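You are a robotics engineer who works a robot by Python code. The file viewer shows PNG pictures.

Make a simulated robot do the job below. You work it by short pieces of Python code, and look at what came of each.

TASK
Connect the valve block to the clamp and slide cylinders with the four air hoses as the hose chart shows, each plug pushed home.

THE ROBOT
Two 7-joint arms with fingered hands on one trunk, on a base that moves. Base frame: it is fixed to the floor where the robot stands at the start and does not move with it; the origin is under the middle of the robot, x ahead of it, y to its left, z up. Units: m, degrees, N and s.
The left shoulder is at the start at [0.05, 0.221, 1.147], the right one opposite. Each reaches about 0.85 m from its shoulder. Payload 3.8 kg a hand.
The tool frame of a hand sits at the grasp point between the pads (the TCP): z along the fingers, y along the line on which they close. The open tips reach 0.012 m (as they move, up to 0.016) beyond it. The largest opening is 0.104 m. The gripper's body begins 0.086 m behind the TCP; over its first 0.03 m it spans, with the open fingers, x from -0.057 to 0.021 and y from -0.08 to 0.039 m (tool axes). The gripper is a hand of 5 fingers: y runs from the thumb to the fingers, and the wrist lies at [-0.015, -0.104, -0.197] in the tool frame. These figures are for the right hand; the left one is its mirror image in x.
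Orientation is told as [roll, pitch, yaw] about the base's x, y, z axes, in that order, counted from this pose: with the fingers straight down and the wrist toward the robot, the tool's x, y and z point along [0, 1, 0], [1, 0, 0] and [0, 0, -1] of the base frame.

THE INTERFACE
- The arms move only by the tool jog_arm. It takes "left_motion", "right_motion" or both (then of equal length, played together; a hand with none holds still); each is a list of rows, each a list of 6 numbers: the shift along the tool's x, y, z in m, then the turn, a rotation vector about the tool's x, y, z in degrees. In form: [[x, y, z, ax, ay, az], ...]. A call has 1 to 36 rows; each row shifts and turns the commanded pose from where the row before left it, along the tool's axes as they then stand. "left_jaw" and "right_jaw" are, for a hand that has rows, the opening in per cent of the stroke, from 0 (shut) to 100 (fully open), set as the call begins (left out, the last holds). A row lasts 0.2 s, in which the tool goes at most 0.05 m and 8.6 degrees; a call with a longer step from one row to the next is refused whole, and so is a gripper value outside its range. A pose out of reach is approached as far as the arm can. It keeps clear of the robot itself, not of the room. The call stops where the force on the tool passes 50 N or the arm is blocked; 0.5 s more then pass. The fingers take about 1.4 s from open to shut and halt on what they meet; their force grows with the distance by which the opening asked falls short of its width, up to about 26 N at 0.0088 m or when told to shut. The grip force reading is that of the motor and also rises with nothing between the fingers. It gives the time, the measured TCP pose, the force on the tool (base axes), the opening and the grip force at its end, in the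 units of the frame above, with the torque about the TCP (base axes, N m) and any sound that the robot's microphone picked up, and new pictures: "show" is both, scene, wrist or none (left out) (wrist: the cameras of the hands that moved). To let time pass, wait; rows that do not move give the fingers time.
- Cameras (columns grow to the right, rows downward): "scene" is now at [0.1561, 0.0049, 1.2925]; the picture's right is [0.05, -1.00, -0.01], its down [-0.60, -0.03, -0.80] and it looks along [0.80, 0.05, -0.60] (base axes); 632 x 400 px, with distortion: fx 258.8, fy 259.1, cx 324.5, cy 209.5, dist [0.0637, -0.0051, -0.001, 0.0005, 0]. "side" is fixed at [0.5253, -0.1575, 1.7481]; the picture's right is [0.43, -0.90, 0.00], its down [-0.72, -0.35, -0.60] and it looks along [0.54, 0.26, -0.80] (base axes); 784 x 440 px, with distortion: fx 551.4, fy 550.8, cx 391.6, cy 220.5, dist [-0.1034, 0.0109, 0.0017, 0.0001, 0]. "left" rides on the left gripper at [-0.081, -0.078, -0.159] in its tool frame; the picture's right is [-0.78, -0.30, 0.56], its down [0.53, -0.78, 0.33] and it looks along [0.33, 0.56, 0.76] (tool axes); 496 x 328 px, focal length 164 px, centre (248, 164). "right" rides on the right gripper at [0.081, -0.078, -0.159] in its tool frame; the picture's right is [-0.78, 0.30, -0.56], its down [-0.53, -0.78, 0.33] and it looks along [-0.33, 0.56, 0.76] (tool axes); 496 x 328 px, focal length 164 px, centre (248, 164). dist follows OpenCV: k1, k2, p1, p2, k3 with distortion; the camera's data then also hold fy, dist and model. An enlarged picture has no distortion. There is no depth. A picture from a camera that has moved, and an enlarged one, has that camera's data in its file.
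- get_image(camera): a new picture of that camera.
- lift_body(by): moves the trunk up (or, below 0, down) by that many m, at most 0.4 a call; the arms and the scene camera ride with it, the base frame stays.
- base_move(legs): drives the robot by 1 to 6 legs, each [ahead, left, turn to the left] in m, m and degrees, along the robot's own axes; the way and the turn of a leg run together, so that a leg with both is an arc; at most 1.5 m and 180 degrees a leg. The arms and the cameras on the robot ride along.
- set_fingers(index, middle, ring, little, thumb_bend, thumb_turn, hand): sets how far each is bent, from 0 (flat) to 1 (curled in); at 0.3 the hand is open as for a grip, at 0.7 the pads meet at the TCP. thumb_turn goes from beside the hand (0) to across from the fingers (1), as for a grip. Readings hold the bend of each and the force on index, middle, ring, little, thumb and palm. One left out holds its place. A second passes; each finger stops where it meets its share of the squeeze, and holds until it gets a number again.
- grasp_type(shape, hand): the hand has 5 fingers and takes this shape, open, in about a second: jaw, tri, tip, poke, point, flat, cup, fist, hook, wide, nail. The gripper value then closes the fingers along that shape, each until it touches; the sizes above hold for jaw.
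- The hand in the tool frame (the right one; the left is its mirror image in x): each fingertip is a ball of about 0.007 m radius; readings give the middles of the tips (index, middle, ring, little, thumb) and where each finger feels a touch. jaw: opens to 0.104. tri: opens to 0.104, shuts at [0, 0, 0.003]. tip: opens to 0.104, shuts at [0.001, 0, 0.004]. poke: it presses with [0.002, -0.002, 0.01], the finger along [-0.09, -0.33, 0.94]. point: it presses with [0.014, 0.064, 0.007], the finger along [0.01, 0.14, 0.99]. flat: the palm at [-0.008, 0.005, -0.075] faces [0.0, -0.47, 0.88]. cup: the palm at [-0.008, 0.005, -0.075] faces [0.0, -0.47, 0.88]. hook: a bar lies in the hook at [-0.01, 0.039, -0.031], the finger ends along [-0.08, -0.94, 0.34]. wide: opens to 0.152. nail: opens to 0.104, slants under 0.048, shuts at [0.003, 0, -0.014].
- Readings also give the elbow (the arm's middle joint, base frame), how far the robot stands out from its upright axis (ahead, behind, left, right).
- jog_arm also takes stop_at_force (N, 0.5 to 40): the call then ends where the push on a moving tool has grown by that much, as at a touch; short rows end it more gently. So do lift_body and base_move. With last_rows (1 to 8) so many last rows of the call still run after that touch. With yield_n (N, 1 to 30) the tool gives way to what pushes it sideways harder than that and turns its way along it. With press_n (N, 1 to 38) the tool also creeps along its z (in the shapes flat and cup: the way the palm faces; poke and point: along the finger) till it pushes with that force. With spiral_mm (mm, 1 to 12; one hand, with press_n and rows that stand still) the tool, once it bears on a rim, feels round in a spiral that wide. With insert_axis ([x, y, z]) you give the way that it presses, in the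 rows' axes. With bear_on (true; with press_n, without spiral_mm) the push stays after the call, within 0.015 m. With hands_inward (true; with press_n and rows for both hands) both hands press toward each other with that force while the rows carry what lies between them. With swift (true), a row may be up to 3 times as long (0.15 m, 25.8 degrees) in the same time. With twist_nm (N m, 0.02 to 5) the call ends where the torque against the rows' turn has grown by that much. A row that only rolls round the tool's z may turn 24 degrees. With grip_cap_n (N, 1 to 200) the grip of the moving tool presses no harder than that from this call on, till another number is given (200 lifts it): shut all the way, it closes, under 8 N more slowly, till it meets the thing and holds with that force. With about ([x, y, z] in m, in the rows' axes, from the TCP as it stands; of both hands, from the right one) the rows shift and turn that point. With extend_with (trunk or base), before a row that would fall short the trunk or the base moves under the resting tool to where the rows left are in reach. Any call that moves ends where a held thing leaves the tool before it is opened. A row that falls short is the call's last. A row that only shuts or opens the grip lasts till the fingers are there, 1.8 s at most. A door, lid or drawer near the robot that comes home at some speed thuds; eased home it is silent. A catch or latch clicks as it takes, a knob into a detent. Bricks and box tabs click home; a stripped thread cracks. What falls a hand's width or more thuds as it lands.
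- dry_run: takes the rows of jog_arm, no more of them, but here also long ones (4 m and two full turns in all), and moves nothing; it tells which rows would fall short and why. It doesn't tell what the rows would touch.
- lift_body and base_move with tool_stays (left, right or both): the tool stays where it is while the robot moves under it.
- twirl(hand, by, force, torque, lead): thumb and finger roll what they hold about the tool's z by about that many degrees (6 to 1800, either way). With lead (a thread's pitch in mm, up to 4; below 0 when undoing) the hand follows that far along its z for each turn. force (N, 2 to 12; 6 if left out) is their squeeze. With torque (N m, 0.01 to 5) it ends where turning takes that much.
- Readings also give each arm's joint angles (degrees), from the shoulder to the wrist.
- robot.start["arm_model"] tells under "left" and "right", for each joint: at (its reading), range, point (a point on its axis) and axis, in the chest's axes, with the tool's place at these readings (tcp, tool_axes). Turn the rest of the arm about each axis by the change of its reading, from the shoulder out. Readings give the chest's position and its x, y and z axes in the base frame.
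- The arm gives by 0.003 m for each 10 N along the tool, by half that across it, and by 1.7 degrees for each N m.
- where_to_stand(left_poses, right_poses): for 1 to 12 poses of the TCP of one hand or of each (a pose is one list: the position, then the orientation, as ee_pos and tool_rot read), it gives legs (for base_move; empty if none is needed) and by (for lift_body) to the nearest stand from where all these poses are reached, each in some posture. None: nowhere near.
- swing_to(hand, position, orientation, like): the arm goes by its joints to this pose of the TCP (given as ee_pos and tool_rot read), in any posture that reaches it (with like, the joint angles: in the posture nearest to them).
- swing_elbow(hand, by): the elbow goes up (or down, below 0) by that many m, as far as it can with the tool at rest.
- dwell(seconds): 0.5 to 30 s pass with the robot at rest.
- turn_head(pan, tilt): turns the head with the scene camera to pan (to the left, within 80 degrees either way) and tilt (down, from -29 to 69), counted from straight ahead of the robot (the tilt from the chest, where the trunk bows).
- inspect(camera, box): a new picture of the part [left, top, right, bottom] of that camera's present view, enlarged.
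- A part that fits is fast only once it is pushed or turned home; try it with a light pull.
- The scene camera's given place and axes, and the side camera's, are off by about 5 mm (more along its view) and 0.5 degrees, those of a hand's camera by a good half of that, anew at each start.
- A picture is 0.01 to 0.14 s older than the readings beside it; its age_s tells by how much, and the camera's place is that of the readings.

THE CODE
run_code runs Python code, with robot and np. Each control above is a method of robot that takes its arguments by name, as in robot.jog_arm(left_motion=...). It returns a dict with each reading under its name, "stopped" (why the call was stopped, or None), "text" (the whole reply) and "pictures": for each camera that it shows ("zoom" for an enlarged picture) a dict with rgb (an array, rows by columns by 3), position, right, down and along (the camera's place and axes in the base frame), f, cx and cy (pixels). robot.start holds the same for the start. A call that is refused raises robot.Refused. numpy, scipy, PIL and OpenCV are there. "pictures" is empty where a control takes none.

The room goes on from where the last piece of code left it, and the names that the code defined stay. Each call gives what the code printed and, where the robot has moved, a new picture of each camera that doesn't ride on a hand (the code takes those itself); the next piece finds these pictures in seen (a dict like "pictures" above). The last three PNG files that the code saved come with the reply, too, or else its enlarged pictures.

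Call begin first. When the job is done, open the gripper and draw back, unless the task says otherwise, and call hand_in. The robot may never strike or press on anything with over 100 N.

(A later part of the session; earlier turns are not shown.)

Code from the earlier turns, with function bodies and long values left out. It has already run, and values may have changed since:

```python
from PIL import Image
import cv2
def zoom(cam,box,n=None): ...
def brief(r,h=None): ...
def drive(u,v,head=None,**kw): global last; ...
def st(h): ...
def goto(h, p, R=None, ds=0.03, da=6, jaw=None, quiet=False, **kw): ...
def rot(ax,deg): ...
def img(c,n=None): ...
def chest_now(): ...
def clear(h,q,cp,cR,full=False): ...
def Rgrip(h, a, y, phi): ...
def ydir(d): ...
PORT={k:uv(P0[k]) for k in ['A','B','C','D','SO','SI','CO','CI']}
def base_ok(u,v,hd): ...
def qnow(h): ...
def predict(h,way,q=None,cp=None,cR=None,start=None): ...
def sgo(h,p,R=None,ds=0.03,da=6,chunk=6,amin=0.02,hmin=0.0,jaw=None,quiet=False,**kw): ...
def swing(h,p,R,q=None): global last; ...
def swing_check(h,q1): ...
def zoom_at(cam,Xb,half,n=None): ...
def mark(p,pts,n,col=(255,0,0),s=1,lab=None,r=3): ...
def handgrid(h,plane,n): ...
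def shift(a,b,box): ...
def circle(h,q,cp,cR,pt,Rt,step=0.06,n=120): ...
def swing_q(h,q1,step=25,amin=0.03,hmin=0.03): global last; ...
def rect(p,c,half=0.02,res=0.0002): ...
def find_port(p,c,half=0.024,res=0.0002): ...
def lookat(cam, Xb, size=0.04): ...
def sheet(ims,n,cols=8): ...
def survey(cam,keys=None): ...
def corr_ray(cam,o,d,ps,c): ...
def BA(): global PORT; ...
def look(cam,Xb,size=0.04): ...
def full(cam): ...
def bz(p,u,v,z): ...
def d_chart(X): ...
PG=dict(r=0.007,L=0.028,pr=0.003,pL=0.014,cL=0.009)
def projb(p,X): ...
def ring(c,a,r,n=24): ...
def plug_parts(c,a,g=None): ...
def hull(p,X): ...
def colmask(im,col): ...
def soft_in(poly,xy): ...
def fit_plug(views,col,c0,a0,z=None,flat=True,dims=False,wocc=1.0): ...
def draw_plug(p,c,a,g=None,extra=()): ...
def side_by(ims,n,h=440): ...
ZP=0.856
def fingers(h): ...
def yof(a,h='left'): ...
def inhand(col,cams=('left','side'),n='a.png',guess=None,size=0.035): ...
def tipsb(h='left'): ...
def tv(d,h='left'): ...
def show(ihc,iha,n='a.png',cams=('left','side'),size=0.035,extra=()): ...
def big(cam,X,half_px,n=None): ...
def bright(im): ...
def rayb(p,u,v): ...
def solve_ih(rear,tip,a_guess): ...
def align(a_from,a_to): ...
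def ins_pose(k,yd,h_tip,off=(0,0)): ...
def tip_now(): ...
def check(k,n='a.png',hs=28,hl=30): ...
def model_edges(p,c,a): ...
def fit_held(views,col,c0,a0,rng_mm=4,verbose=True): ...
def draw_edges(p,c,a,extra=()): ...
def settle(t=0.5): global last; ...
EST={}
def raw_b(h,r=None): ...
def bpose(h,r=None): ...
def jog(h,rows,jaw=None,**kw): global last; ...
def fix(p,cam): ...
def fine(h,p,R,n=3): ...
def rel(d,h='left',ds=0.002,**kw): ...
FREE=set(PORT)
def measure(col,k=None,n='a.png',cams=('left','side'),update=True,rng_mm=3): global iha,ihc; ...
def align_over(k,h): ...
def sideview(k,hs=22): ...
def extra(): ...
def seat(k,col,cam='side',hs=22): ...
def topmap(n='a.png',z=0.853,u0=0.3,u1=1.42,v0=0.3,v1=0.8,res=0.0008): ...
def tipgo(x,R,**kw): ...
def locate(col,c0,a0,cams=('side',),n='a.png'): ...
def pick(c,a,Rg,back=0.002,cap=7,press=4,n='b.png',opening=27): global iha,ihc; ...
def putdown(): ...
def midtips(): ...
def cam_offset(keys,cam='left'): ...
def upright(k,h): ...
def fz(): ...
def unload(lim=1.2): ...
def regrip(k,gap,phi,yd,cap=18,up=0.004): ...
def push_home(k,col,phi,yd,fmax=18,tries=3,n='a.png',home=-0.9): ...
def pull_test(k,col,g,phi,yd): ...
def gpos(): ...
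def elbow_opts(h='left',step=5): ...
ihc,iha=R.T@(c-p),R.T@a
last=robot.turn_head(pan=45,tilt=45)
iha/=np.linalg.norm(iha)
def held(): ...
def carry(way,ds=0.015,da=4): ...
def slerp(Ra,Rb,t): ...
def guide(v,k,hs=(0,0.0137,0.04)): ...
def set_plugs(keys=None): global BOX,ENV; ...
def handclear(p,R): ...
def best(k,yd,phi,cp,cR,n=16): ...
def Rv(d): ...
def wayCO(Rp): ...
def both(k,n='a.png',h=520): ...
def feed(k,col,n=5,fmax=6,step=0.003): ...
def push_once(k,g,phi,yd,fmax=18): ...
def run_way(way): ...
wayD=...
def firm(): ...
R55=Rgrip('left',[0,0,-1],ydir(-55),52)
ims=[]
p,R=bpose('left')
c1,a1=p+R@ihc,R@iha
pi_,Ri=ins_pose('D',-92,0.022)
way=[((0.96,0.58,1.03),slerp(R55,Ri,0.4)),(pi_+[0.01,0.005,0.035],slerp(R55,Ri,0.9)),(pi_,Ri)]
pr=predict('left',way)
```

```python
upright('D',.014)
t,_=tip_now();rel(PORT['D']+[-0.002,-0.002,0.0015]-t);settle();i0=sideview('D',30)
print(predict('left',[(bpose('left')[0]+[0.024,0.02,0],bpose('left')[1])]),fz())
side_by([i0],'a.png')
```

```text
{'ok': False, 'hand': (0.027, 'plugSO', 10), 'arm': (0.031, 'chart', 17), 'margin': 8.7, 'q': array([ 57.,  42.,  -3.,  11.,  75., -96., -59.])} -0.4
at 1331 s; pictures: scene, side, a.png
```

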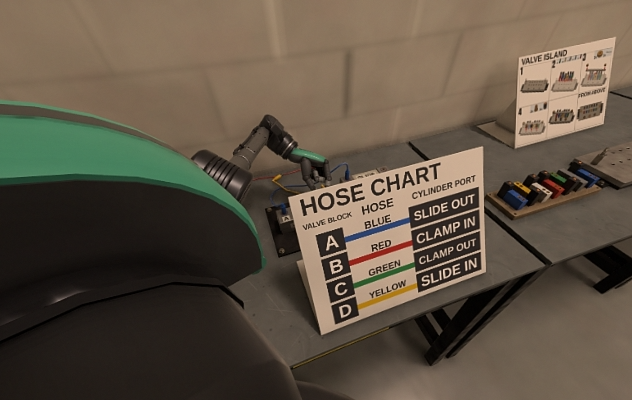

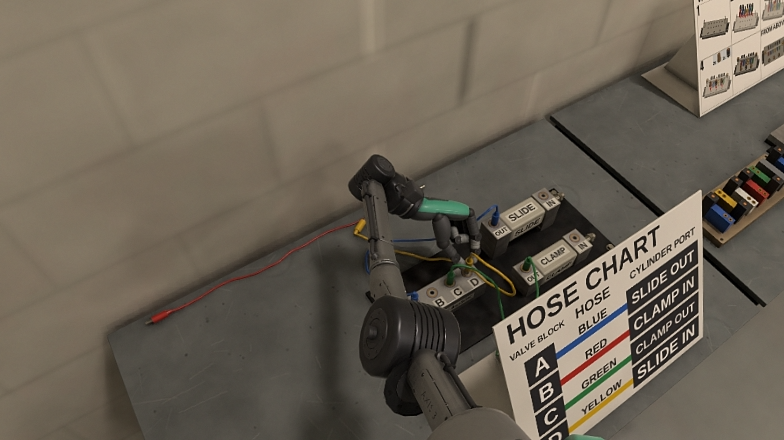

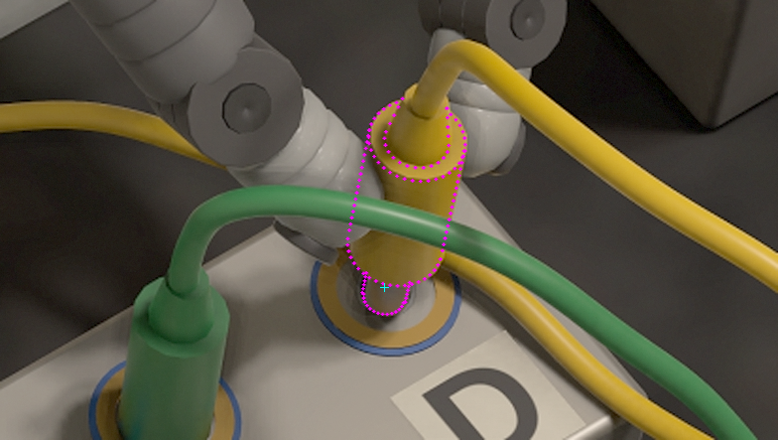

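```python
pb,Rb=bpose('left');t0,_=tip_now()
Rs=rot('z',16)@Rb;tipv=ihc+iha*(PG['L']/2+PG['pL'])
ps=t0+[0.026,0.016,0]-Rs@tipv
pr=predict('left',[(ps,Rs)]);print(pr);assert pr['ok']
goto('left',ps,Rs,ds=0.003,da=2,quiet=True,stop_at_force=3);settle();fingers('left');i0=sideview('D',30)
rel([0,0,0.006],ds=0.003)
goto('left',pb+[0.002,0.002,0.006],Rb,ds=0.004,da=2,quiet=True);settle();i1=sideview('D',30)
side_by([i0,i1],'a.png')
```

```text
{'ok': True, 'hand': (0.026, 'plugC', 11), 'arm': (0.045, 'chart', 17), 'margin': 18.7, 'q': array([ 29.,  43.,  11.,  45.,  84., -87., -35.])}
left open 0.0103 grip 7.4 tips [-0.0016, 0.0097, 0.0038] [0.0001, -0.0119, 0.0035] ff [5.6, 0.1, 0.0, 0.0, 5.8, 0.0] F [0.  0.4 0. ]
at 1340 s; pictures: scene, side, a.png
```

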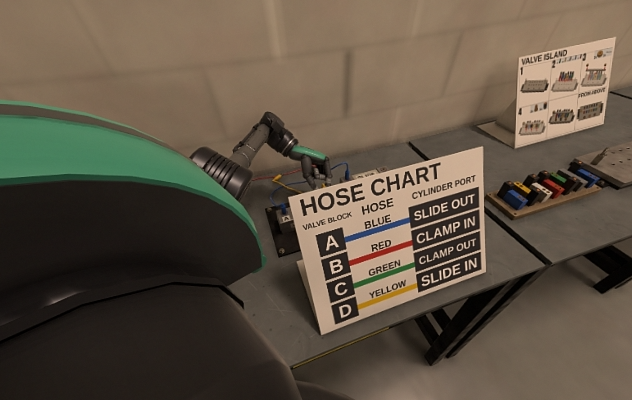

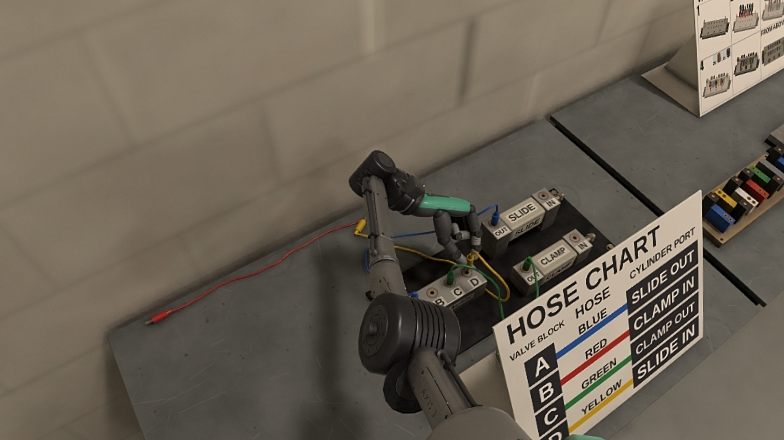

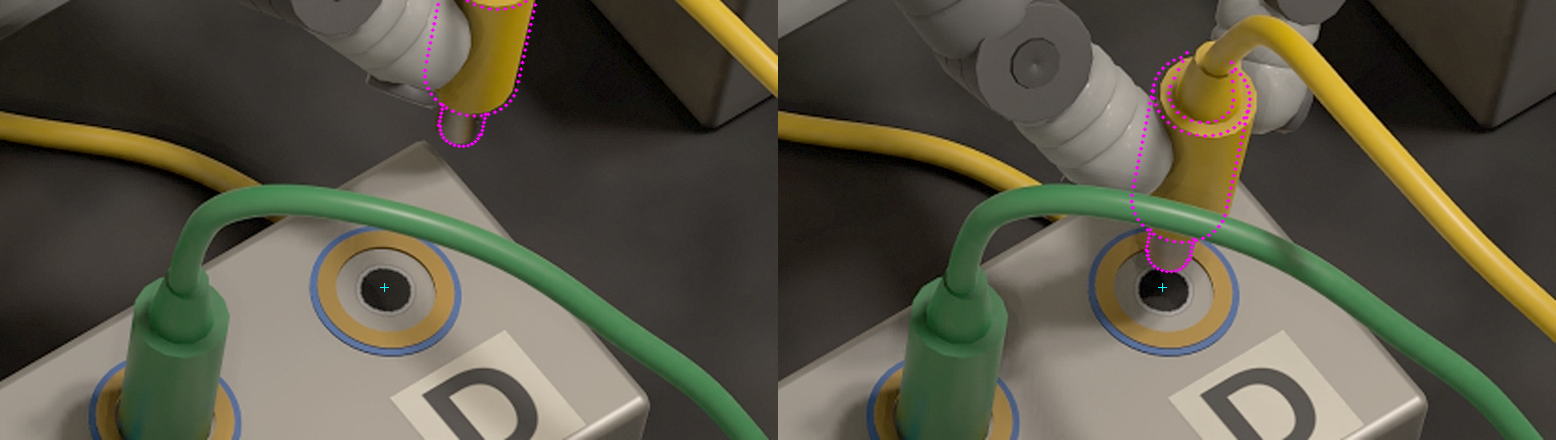

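```python
vs=measure('y','D',n='b.png')
upright('D',.007);align_over('D',.003);settle();fingers('left');both('D');st('left')
```

```text
cam off [1.3 0.4 0.8] [('D', 0.08, [-4.9, -2.8]), ('B', 0.85, [-1.4, -0.2]), ('CI', 0.91, [-2.9, 0.2]), ('SI', 0.81, [-3.2, -0.4])]
[(np.float64(4.78), [-0.7, -0.9, -1.2, 0.3, -0.3]), (np.float64(4.78), [-0.7, -0.9, -1.1, 0.3, -0.3]), (np.float64(4.78), [-0.7, -0.9, -1.2, 0.3, -0.3])]
in hand [ 0.0013 -0.0022  0.0105] [ 0.6913 -0.0218  0.7222] axis [-0.018  0.017 -1.   ]
tip-port mm [0.3 0.2 7.6]
left open 0.0103 grip 7.2 tips [-0.0016, 0.0097, 0.0038] [0.0001, -0.0119, 0.0035] ff [5.7, 0.0, 0.0, 0.0, 5.6, 0.1] F [-0.4 -0.1 -0.7]
tip [ 0.2 -0.4  2.7] [ 0.006 -0.001 -1.   ]
left t 1347.2 p [0.9236 0.5058 0.9428] x [ 0.04  0.72 -0.69] y [ 1.   -0.03  0.03] z [-0.   -0.69 -0.72] F [-0.4 -0.1 -0.7] open 0.0103 g 7.2 elb [0.704 0.362 1.159] q [45.0, 43.6, 1.1, 24.1, 82.0, -99.3, -53.7]
at 1348 s; pictures: scene, side, b.png, a.png
```

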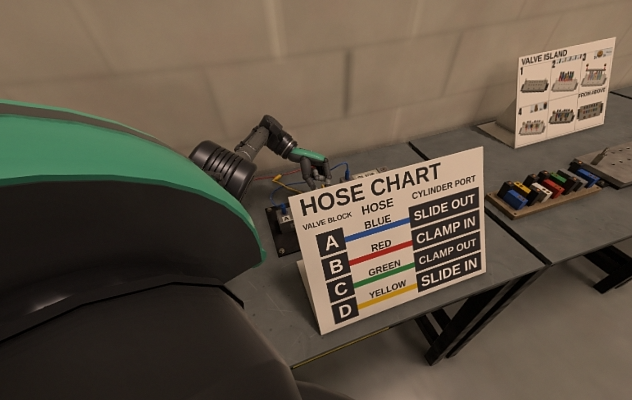

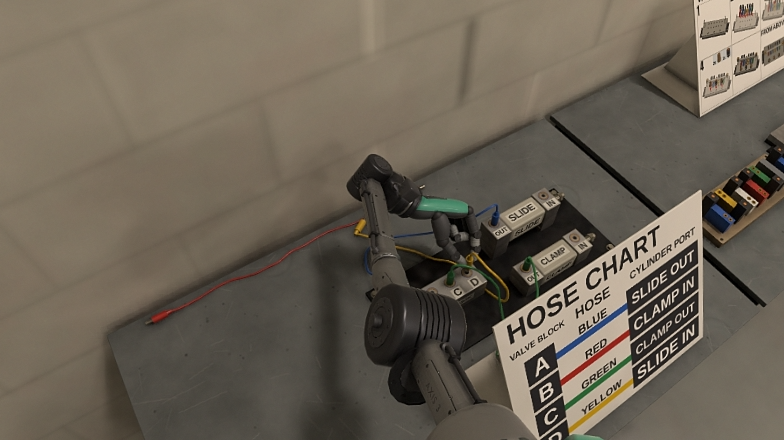

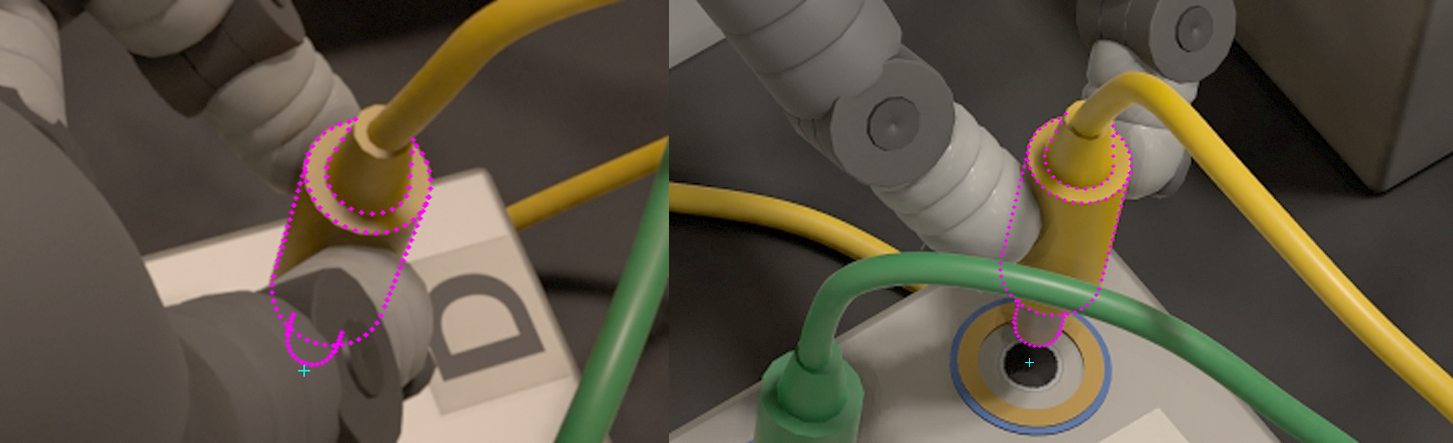

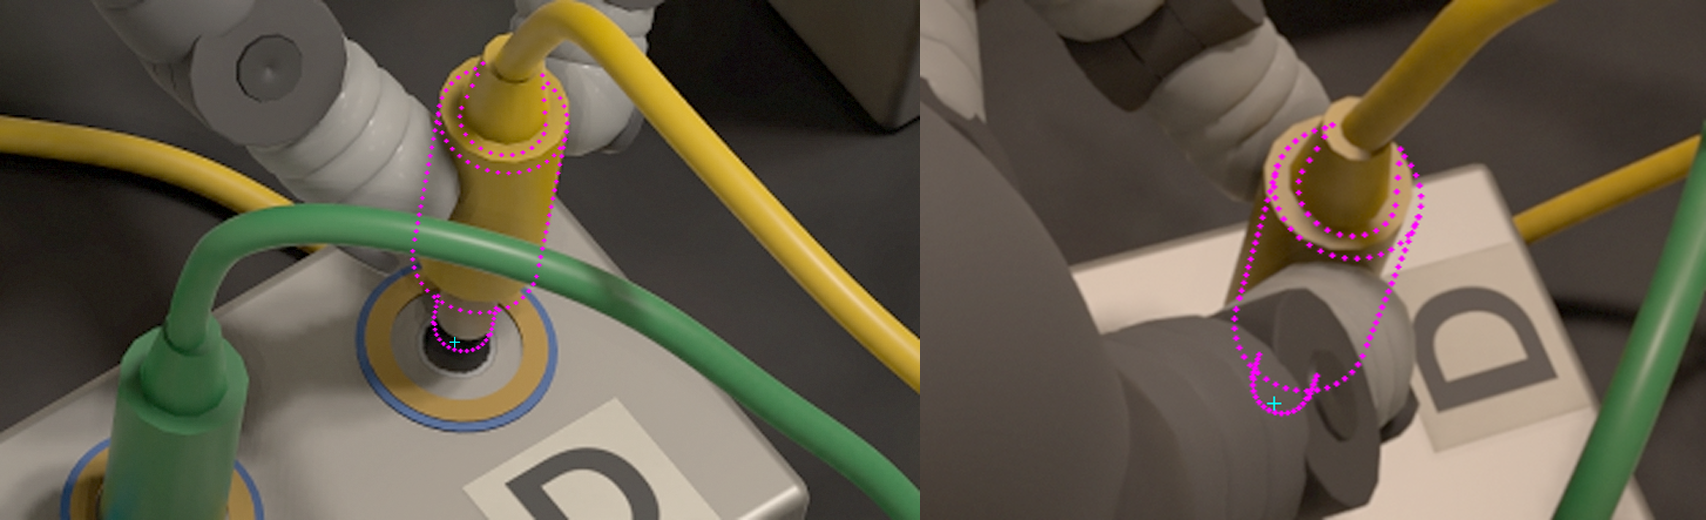

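```python
vs=measure('y','D',n='b.png')
align_over('D',.001);settle();both('D')
```

```text
cam off [-0.5 -0.1 -0.1] [('D', 0.12, [-6.5, 6.5]), ('B', 0.85, [0.5, 0.0]), ('CI', 0.91, [0.6, 0.3]), ('SI', 0.83, [0.6, 0.2])]
[(np.float64(4.61), [0.9, 0.6, 0.9, -0.1, 0.0]), (np.float64(4.63), [1.0, 0.6, 1.2, -0.1, 0.0]), (np.float64(4.83), [0.9, 0.4, 1.9, -0.4, -0.4])]
in hand [ 0.0012 -0.0012  0.0095] [ 0.6866 -0.0193  0.7267] axis [ 0.008 -0.008 -1.   ]
tip-port mm [ 0.7 -0.   3.6]
tip [-0.1 -0.2  0.6] [ 0.008 -0.006 -1.   ]
at 1354 s; pictures: scene, side, b.png, a.png
```

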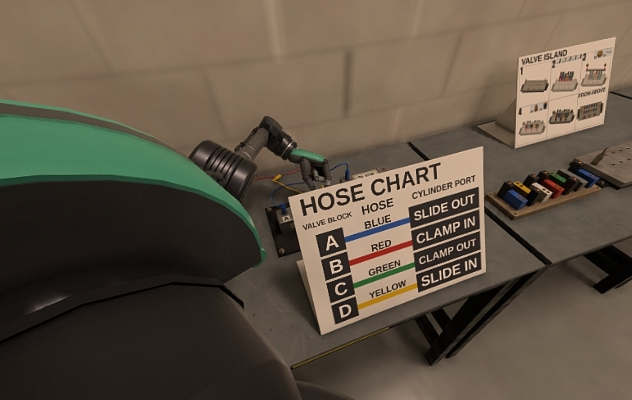

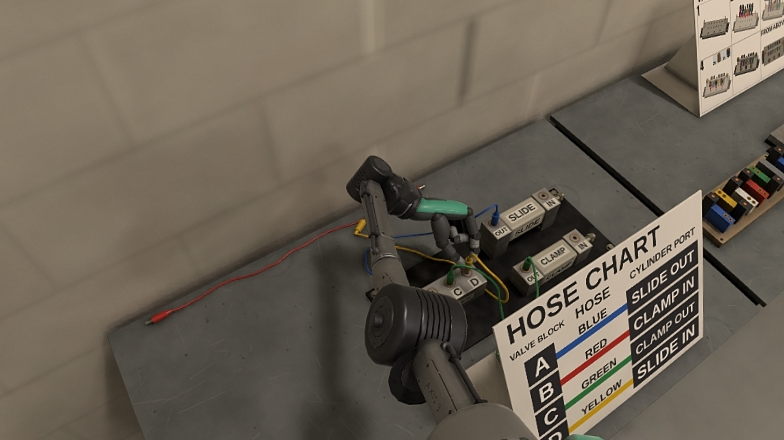

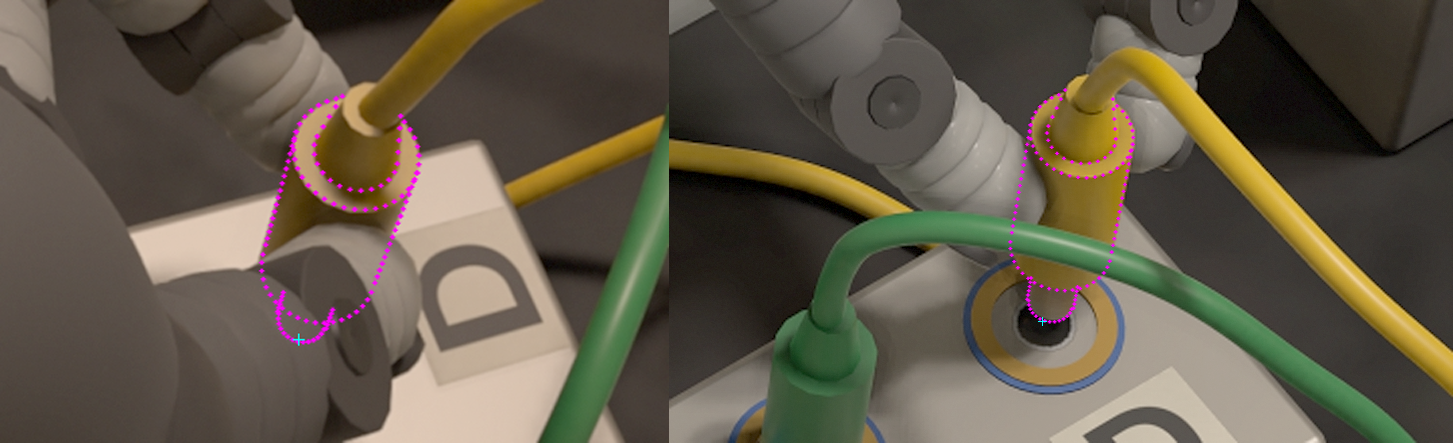

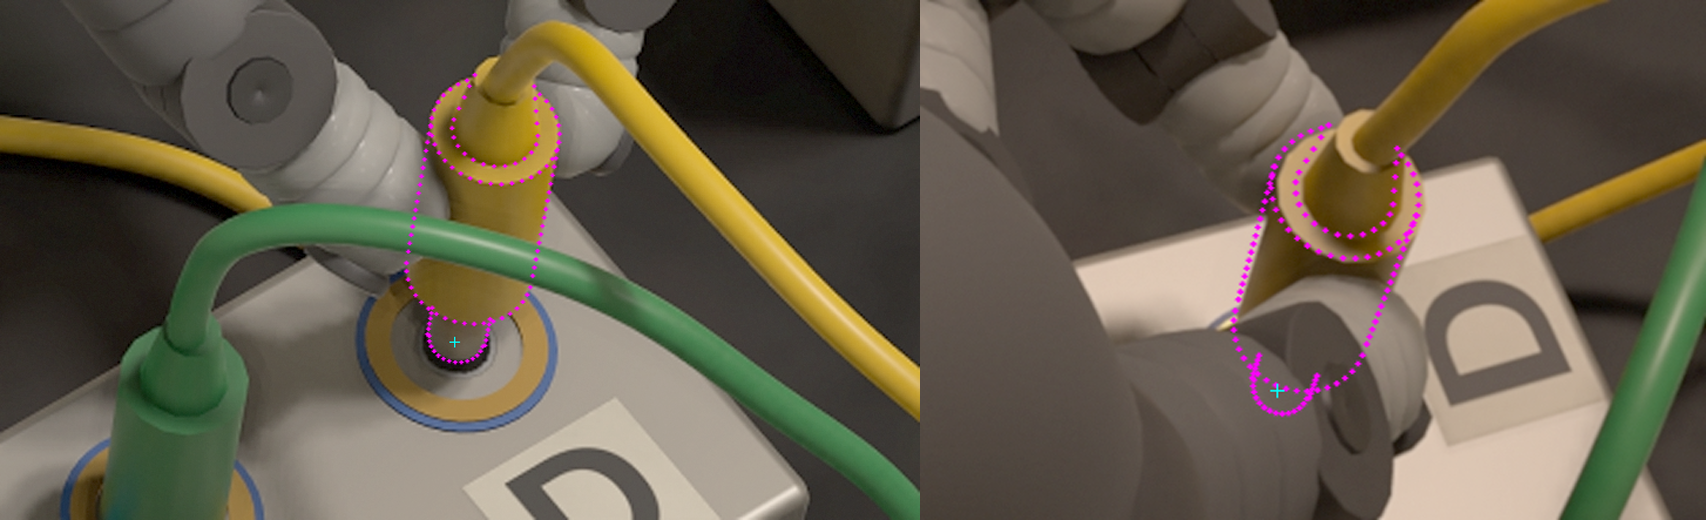

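```python
jog('left',[[0]*6]*1,0,grip_cap_n=13)
feed('D','y',n=5,fmax=6)
g,im=seat('D','y');Image.fromarray(im).save('b.png');fingers('left');print(clear('left',qnow('left'),*chest_now(),1))
for yd in(-85,-92,-98):
    Rn=Rgrip('left',[0,0,-1],ydir(yd),62);print(yd,predict('left',[(PORT['D']+[0,0,0.027],Rn),(PORT['D']+[0,0,0.014],Rn)]))
```

```text
tip [-0.1 -0.  -2.3] F [0.1 0.6 0.6] 0.0233
tip [ 0.4  0.  -5.1] F [0.1 0.4 3.1] 0.0213
tip [ 0.4  0.3 -7.8] F [0.1 0.8 3.4] 0.0213
tip [-0.4 -1.9 -7.9] F [0.6 0.2 4.9] 0.0213
STOPPED: stopped in row 3 (left hand): the force on the tool changed by as much as was asked; the commanded pose now li
EXTRA {'stopped in row 3 (left hand)': "the force on the tool changed by as much as was asked; the commanded pose now lies on the row's line, as far along as the tool got"}
tip [  0.5  -1.2 -10.4] F [0.4 1.2 2.6] 0.0213
seat D gap mm 0.6 score 0.23
left open 0.0066 grip 13.2 tips [-0.0013, 0.0105, 0.0039] [-0.0011, -0.0108, 0.003] ff [13.4, 0.0, 0.0, 0.1, 13.2, 0.0] F [0.4 1.2 2.6]
[(0.02, 'plugC', 11), (0.033, 'chart', 17)]
-85 {'ok': True, 'hand': (0.003, 'plugC', 11), 'arm': (0.061, 'chart', 17), 'margin': 21.9, 'q': array([ 14.,  49.,   6.,  64.,  89., -79., -39.])}
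-92 {'ok': True, 'hand': (0.006, 'plugC', 11), 'arm': (0.054, 'chart', 17), 'margin': 20.5, 'q': array([ 21.,  48.,   3.,  58.,  89., -85., -46.])}
-98 {'ok': True, 'hand': (0.008, 'plugC', 11), 'arm': (0.048, 'chart', 17), 'margin': 19.3, 'q': array([ 27.,  47.,  -1.,  51.,  87., -89., -52.])}
at 1367 s; pictures: scene, side, a.png, b.png
```

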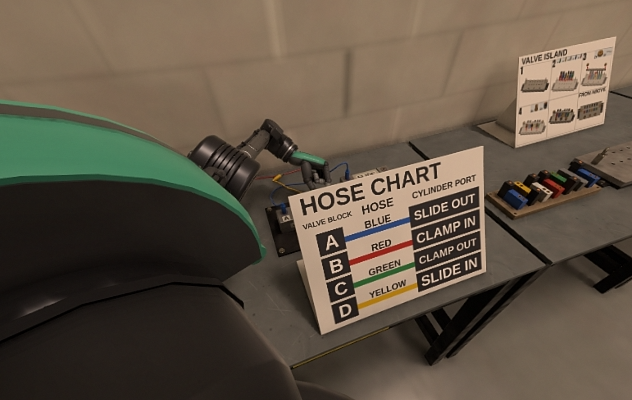

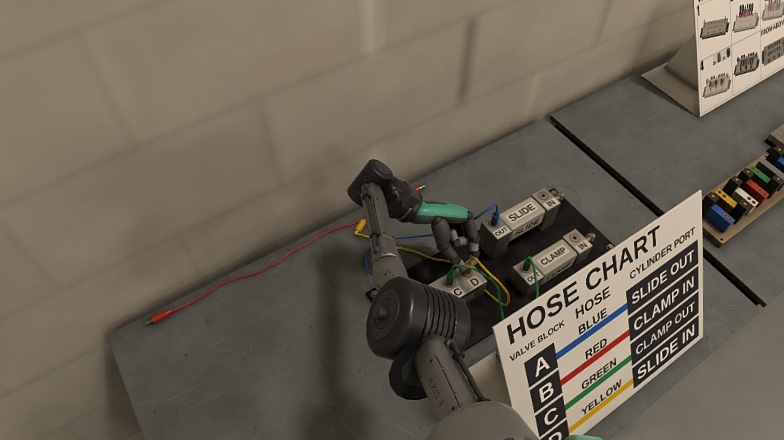

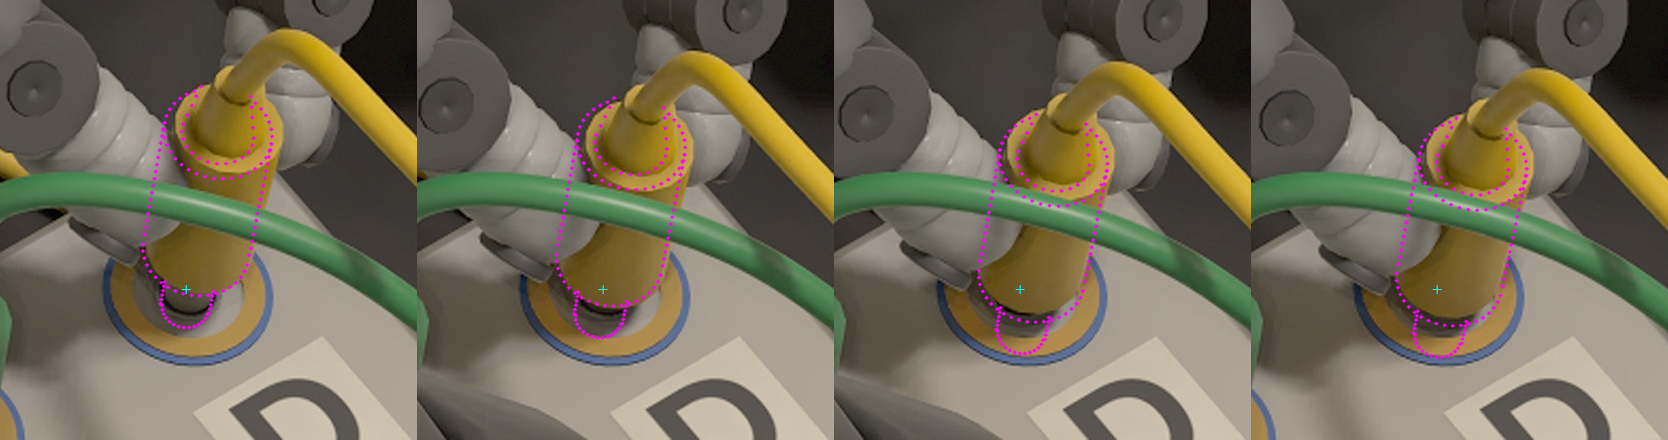

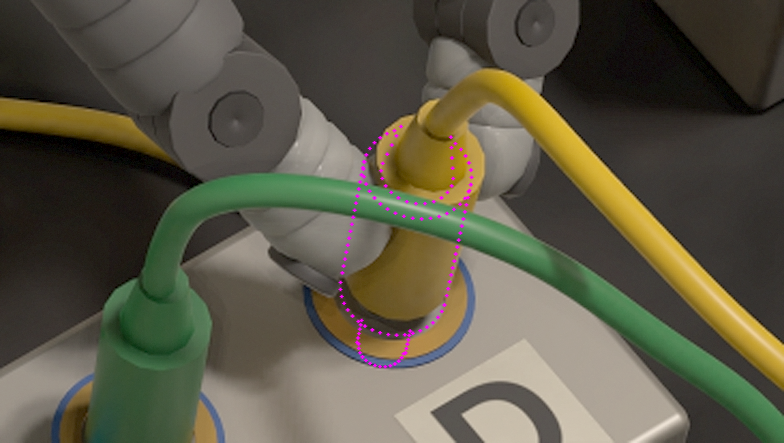

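```python
print(push_once('D',5,62,-92))
g,im=seat('D','y');Image.fromarray(im).save('a.png');st('left')
```

```text
left open 0.0066 grip 17.8 tips [-0.001, 0.0092, 0.0037] [-0.0004, -0.012, 0.002] ff [17.7, 0.1, 0.0, 0.1, 16.2, 0.0] F [0.3 0.8 1.1]
  push 6.3  push 9.2  push 12.4EXTRA {'heard': 'snap'}
  push 12.0  push 14.6  push 18.2
left open 0.0079 grip 17.9 tips [-0.0018, 0.0088, 0.0037] [-0.0016, -0.0117, 0.0016] ff [20.6, 0.0, 0.0, 0.1, 20.1, 0.0] F [ 0.5  1.  18.2]
[(0.011, 'plugC', 11), (0.092, 'chart', 19)]
True
seat D gap mm -0.6 score 0.45
left t 1393.8 p [0.922  0.5026 0.9248] x [ 0.03  0.88 -0.47] y [ 1.   -0.03 -0.  ] z [-0.02 -0.47 -0.88] F [ 0.3  0.2 -0.7] open 0.0229 g 0.0 elb [0.628 0.345 1.118] q [20.8, 48.1, 3.3, 58.1, 88.1, -85.4, -45.1]
at 1394 s; pictures: scene, side, a.png
```

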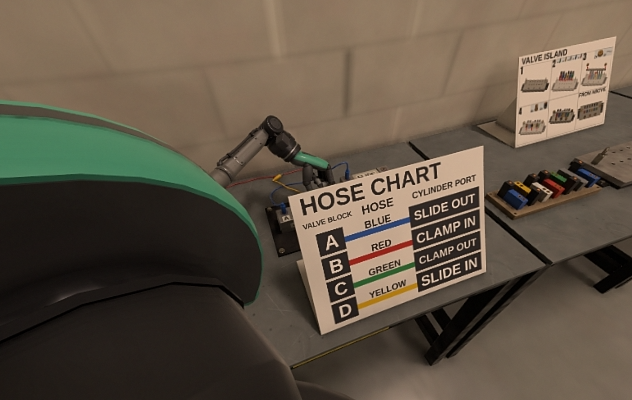

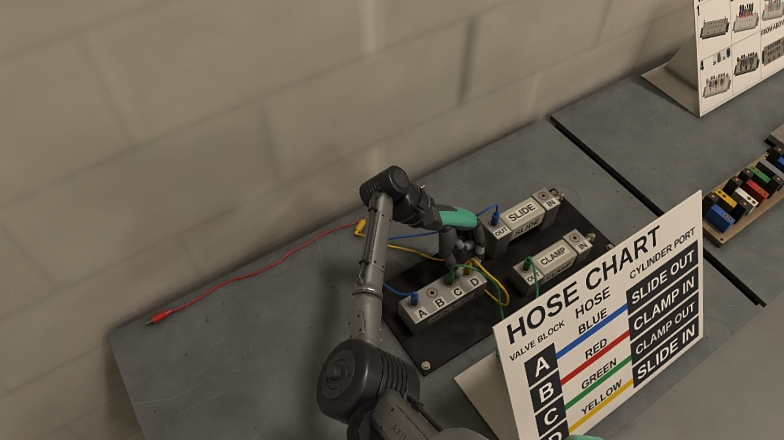

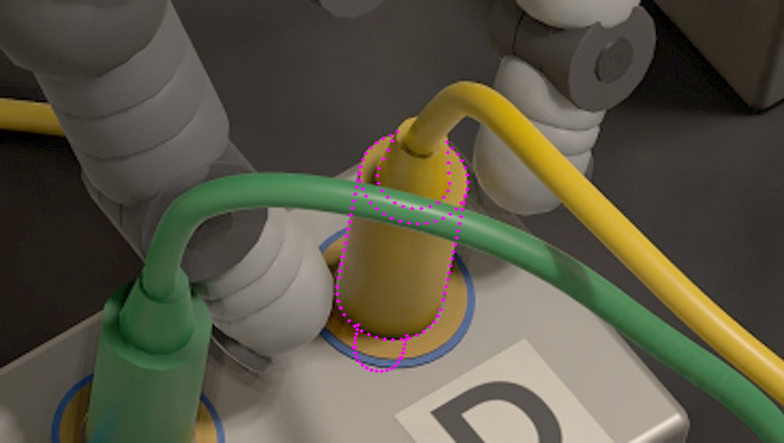

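```python
g,im=pull_test('D','y',-0.4,62,-92)
rel([0,.022,.03],ds=0.006);rel([0,0.005,.05],ds=0.012);FREE.discard('D');set_plugs()
Rh=Rgrip('left',[0,0,-1],ydir(-55),68)
way=[((0.85,0.55,1.04),Rh),((0.66,0.56,1.04),Rh)]
print(predict('left',way))
for p_,R_ in way: sgo('left',p_,R_,quiet=True)
st('left')
topmap('a.png',u0=0.38,u1=1.3,v0=0.33,v1=0.8)
side_by([bright(big('left',(0.88,0.6,0.87),90)['rgb'])],'b.png',660)
```

```text
left open 0.0059 grip 10.0 tips [-0.0015, 0.0107, 0.0035] [0.0009, -0.0112, 0.0033] ff [9.9, 0.0, 0.0, 0.1, 10.3, 0.1] F [-0.7  0.3  0.2]
  pull -0.3  pull -2.6  pull -5.0
seat D gap mm 0.2 score 0.47
{'ok': True, 'hand': (0.092, 'plugSO', 10), 'arm': (0.089, 'wall', 25), 'margin': 23.5, 'q': array([-28.,  42.,  70.,  89.,  84., -92., -25.])}
left t 1417.1 p [0.6605 0.5606 1.0392] x [-0.53  0.76 -0.38] y [ 0.82  0.57 -0.  ] z [ 0.21 -0.31 -0.93] F [0.4 0.8 0.2] open 0.0226 g 0.0 elb [0.469 0.265 1.113] q [-27.4, 42.1, 70.1, 88.7, 83.1, -92.2, -24.8]
at 1418 s; pictures: scene, side, a.png, b.png
```

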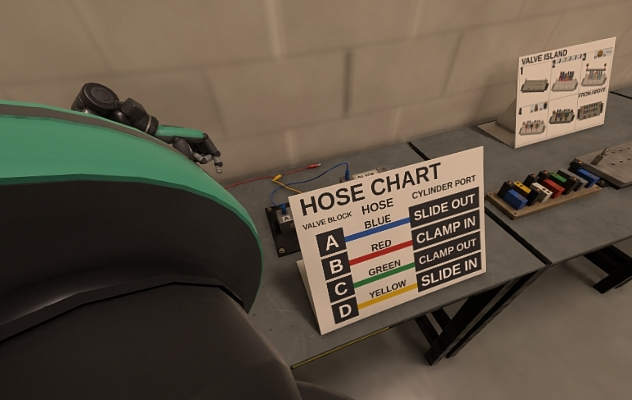

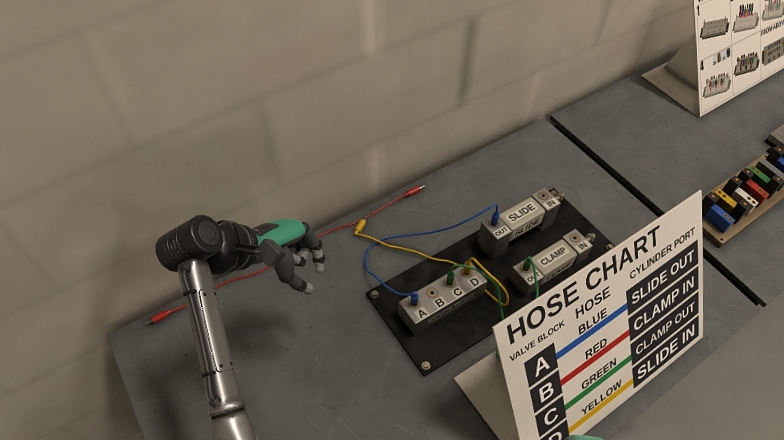

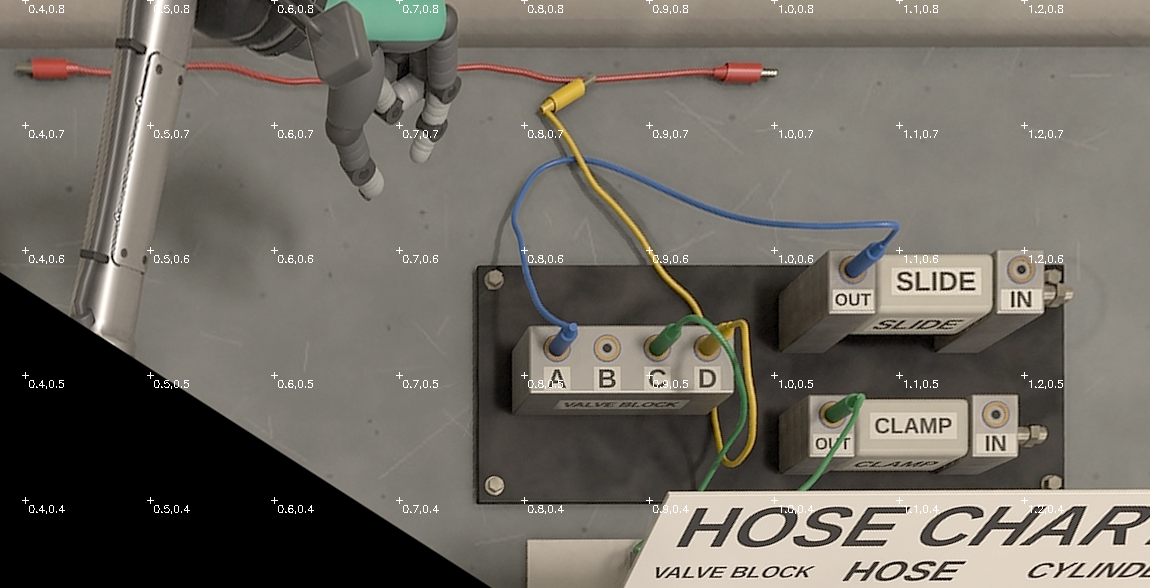

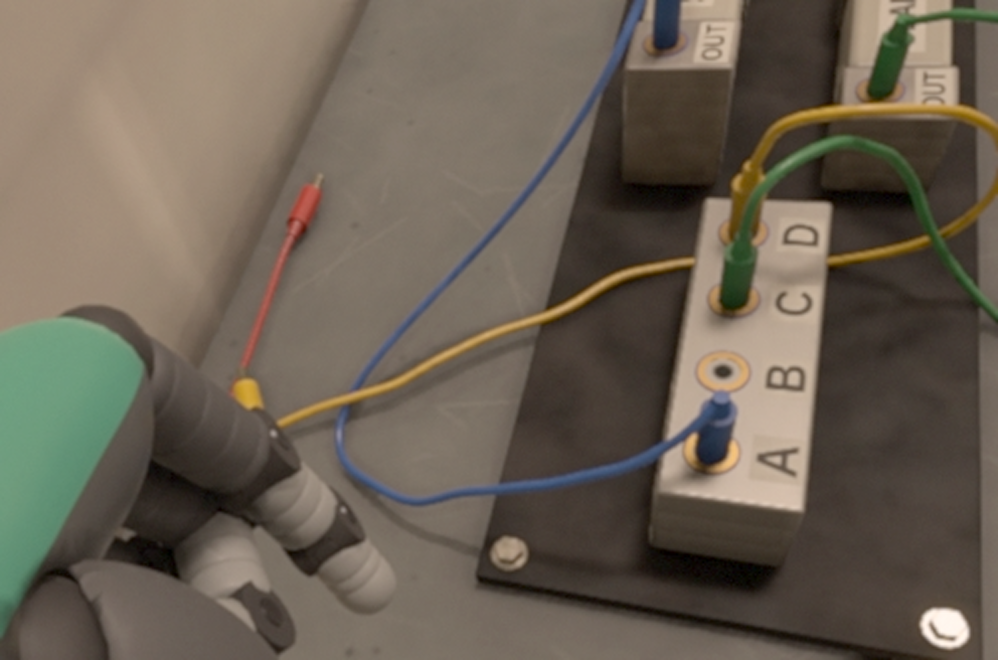

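```python
drive(0.80,-0.103);EST.pop('left',None)
brief(last,'left');st('left');print(chest_now()[0])
c,a=locate('y',np.array([0.836,0.723]),np.array([0.84,0.54,0]),('side',))
d0=np.degrees(np.arctan2(a[1],a[0]));print(d0)
for dd in(0,-10):
    print(predict('left',[((0.78,0.64,1.0),Rv(d0+dd)),(c+[0,0,.07],Rv(d0+dd)),(c+[0,0,.004],Rv(d0+dd))]))
C_=elbow_opts()
```

```text
base uv [ 0.8056 -0.1019] -64.8 None
time 1421.5; stopped None; robot x, y, heading [0.6363, -0.5045, -6.0]; chest position [0.6071, -0.497, 1.2943]; chest axes [[0.9946, -0.1014, -0.0214], [0.1014, 0.9948, -0.0015], [0.0215, -0.0007, 0.9998]]; trunk travel left (down, up) [-0.363, 0.093]; stands out [0.479, 0.355, 0.75, 0.543]; 
left {'ee_pos': [0.9236, 0.0932, 1.0395], 'tool_rot': [-22.2, 0.0, 3.5], 'ft_force': [0.1, 0.6, -0.1], 'moment': [0.0, 0.03, 0.02], 'opening': 0.0226, 'grasp_force': 0.0, 'shape': 'tip', 'bend': [0.6, 0.93, 0.95, 0.96, 0.62, 1.0], 'finger forces': [0.0, 0.0, 0.1, 0.1, 0.0, 0.1], 'fingertips': [[-0.0005, 0.0185, 0.004], [0.009, -0.004, -0.0468], [0.0253, -0.0074, -0.0546], [0.0367, -0.0086, -0.0619], [-0.0001, -0.0197, 0.0034]], 'joint angles': [-27.4, 42.1, 70.1, 88.7, 83.1, -92.2, -24.7], 'elbow': [0.6098, -0.0603, 1.1138]}
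left t 1421.5 p [0.7417 0.5582 1.0395] x [-0.53  0.76 -0.38] y [0.82 0.57 0.  ] z [ 0.22 -0.31 -0.93] F [-0.2  0.6 -0.1] open 0.0226 g 0.0 elb [0.553 0.264 1.114] q [-27.4, 42.1, 70.1, 88.7, 83.1, -92.2, -24.7]
[ 0.7768 -0.1106  1.2943]
plug [0.8084 0.6972 0.856 ] [0.7087 0.7055 0.    ]
44.86987190352991
{'ok': True, 'hand': (0.036, 'table', 10), 'arm': (0.032, 'chart', 17), 'margin': 11.1, 'q': array([ 17.,  50.,   2.,  54.,   9., -79.,  88.])}
{'ok': True, 'hand': (0.036, 'table', 10), 'arm': (0.05, 'chart', 18), 'margin': 16.6, 'q': array([ 10.,  50.,   6.,  60.,  11., -74.,  80.])}
0 [-63.  51.  72.  89. 110. -69. -27.] [0.48 0.27 1.21] ((0.136, 'wall', 2), (0.155, 'wall', 26))
5 [-51.  48.  70.  89. 101. -76. -25.] [0.5  0.26 1.18] ((0.136, 'wall', 2), (0.155, 'wall', 26))
10 [-39.  45.  70.  89.  92. -84. -24.] [0.52 0.26 1.14] ((0.136, 'wall', 2), (0.155, 'wall', 26))
15 [-27.  42.  70.  89.  83. -92. -25.] [0.55 0.26 1.11] ((0.137, 'wall', 2), (0.155, 'wall', 26))
20 [ -16.   39.   71.   89.   74. -100.  -26.] [0.58 0.27 1.09] ((0.136, 'wall', 2), (0.147, 'chart', 16))
25 [  -5.   36.   73.   89.   64. -108.  -29.] [0.62 0.28 1.07] ((0.135, 'wall', 2), (0.109, 'chart', 17))
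at 1422 s; pictures: scene, side, a.png
```

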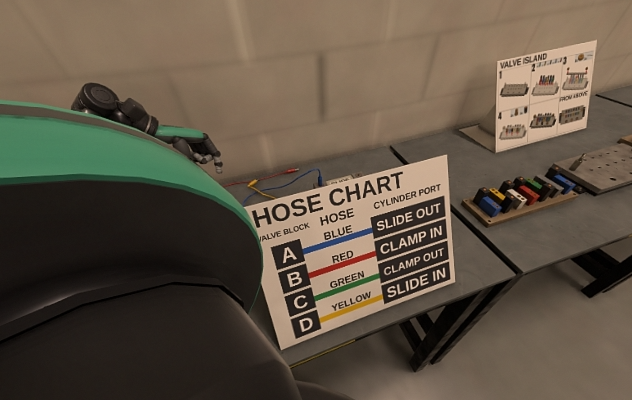

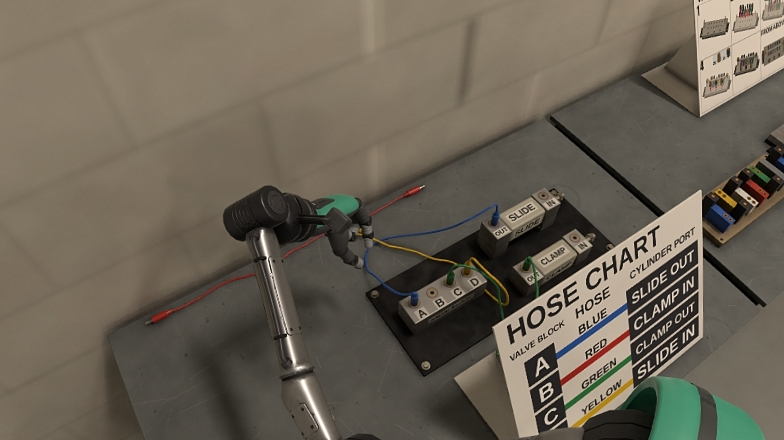

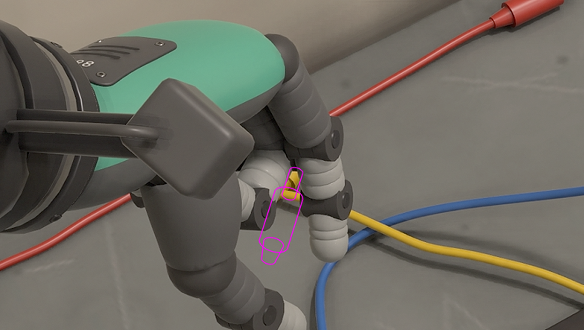

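```python
cam_offset(['B','CI','SI'])
c,a=np.array([0.836,0.723,ZP]),np.array([0.84,0.54,0]);d0=33
way=[((0.78,0.64,1.0),Rv(10)),(c+[0,-0.005,.07],Rv(d0))]
print(predict('left',way+[(c+[0,0,.004],Rv(d0))]))
for p_,R_ in way: sgo('left',p_,R_,quiet=True)
st('left');print(clear('left',qnow('left'),*chest_now(),1))
c,a=locate('y',c,a,('left',))
v=big('left',c,50);im=bright(v['rgb']).copy();y_=yof(-a)
for bk in(0,0.004,0.008):
    for s_ in(-1,1):
        th=np.linspace(0,6.3,30);X=(c-bk*a+s_*y_*0.017)[:2]
        for q in projb(v,np.c_[X[0]+0.005*np.cos(th),X[1]+0.005*np.sin(th),0*th+0.8515]): cv2.circle(im,(int(q[0]),int(q[1])),0,(0,255,255),-1)
side_by([im],'b.png',660)
```

```text
cam off [2.5 0.5 1.1] [('B', 0.96, [-4.1, -0.5]), ('CI', 0.91, [-3.8, -0.9]), ('SI', 0.84, [-4.0, -0.8])]
{'ok': True, 'hand': (0.019, 'wall', 1), 'arm': (0.007, 'chart', 17), 'margin': 25.6, 'q': array([ 25.,  48.,  -0.,  46.,   7., -69.,  76.])}
left t 1429.4 p [0.8384 0.718  0.9252] x [-0.84 -0.54 -0.  ] y [-0.54  0.84  0.  ] z [ 0.  0. -1.] F [0.3 0.2 0.4] open 0.0226 g 0.0 elb [0.695 0.35  1.131] q [18.3, 51.6, 7.1, 60.7, 10.0, -80.3, 73.0]
[(0.024, 'wall', 10), (0.034, 'chart', 17)]
plug [0.8343 0.7229 0.856 ] [0.8568 0.5156 0.    ]
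at 1431 s; pictures: scene, side, a.png, b.png
```

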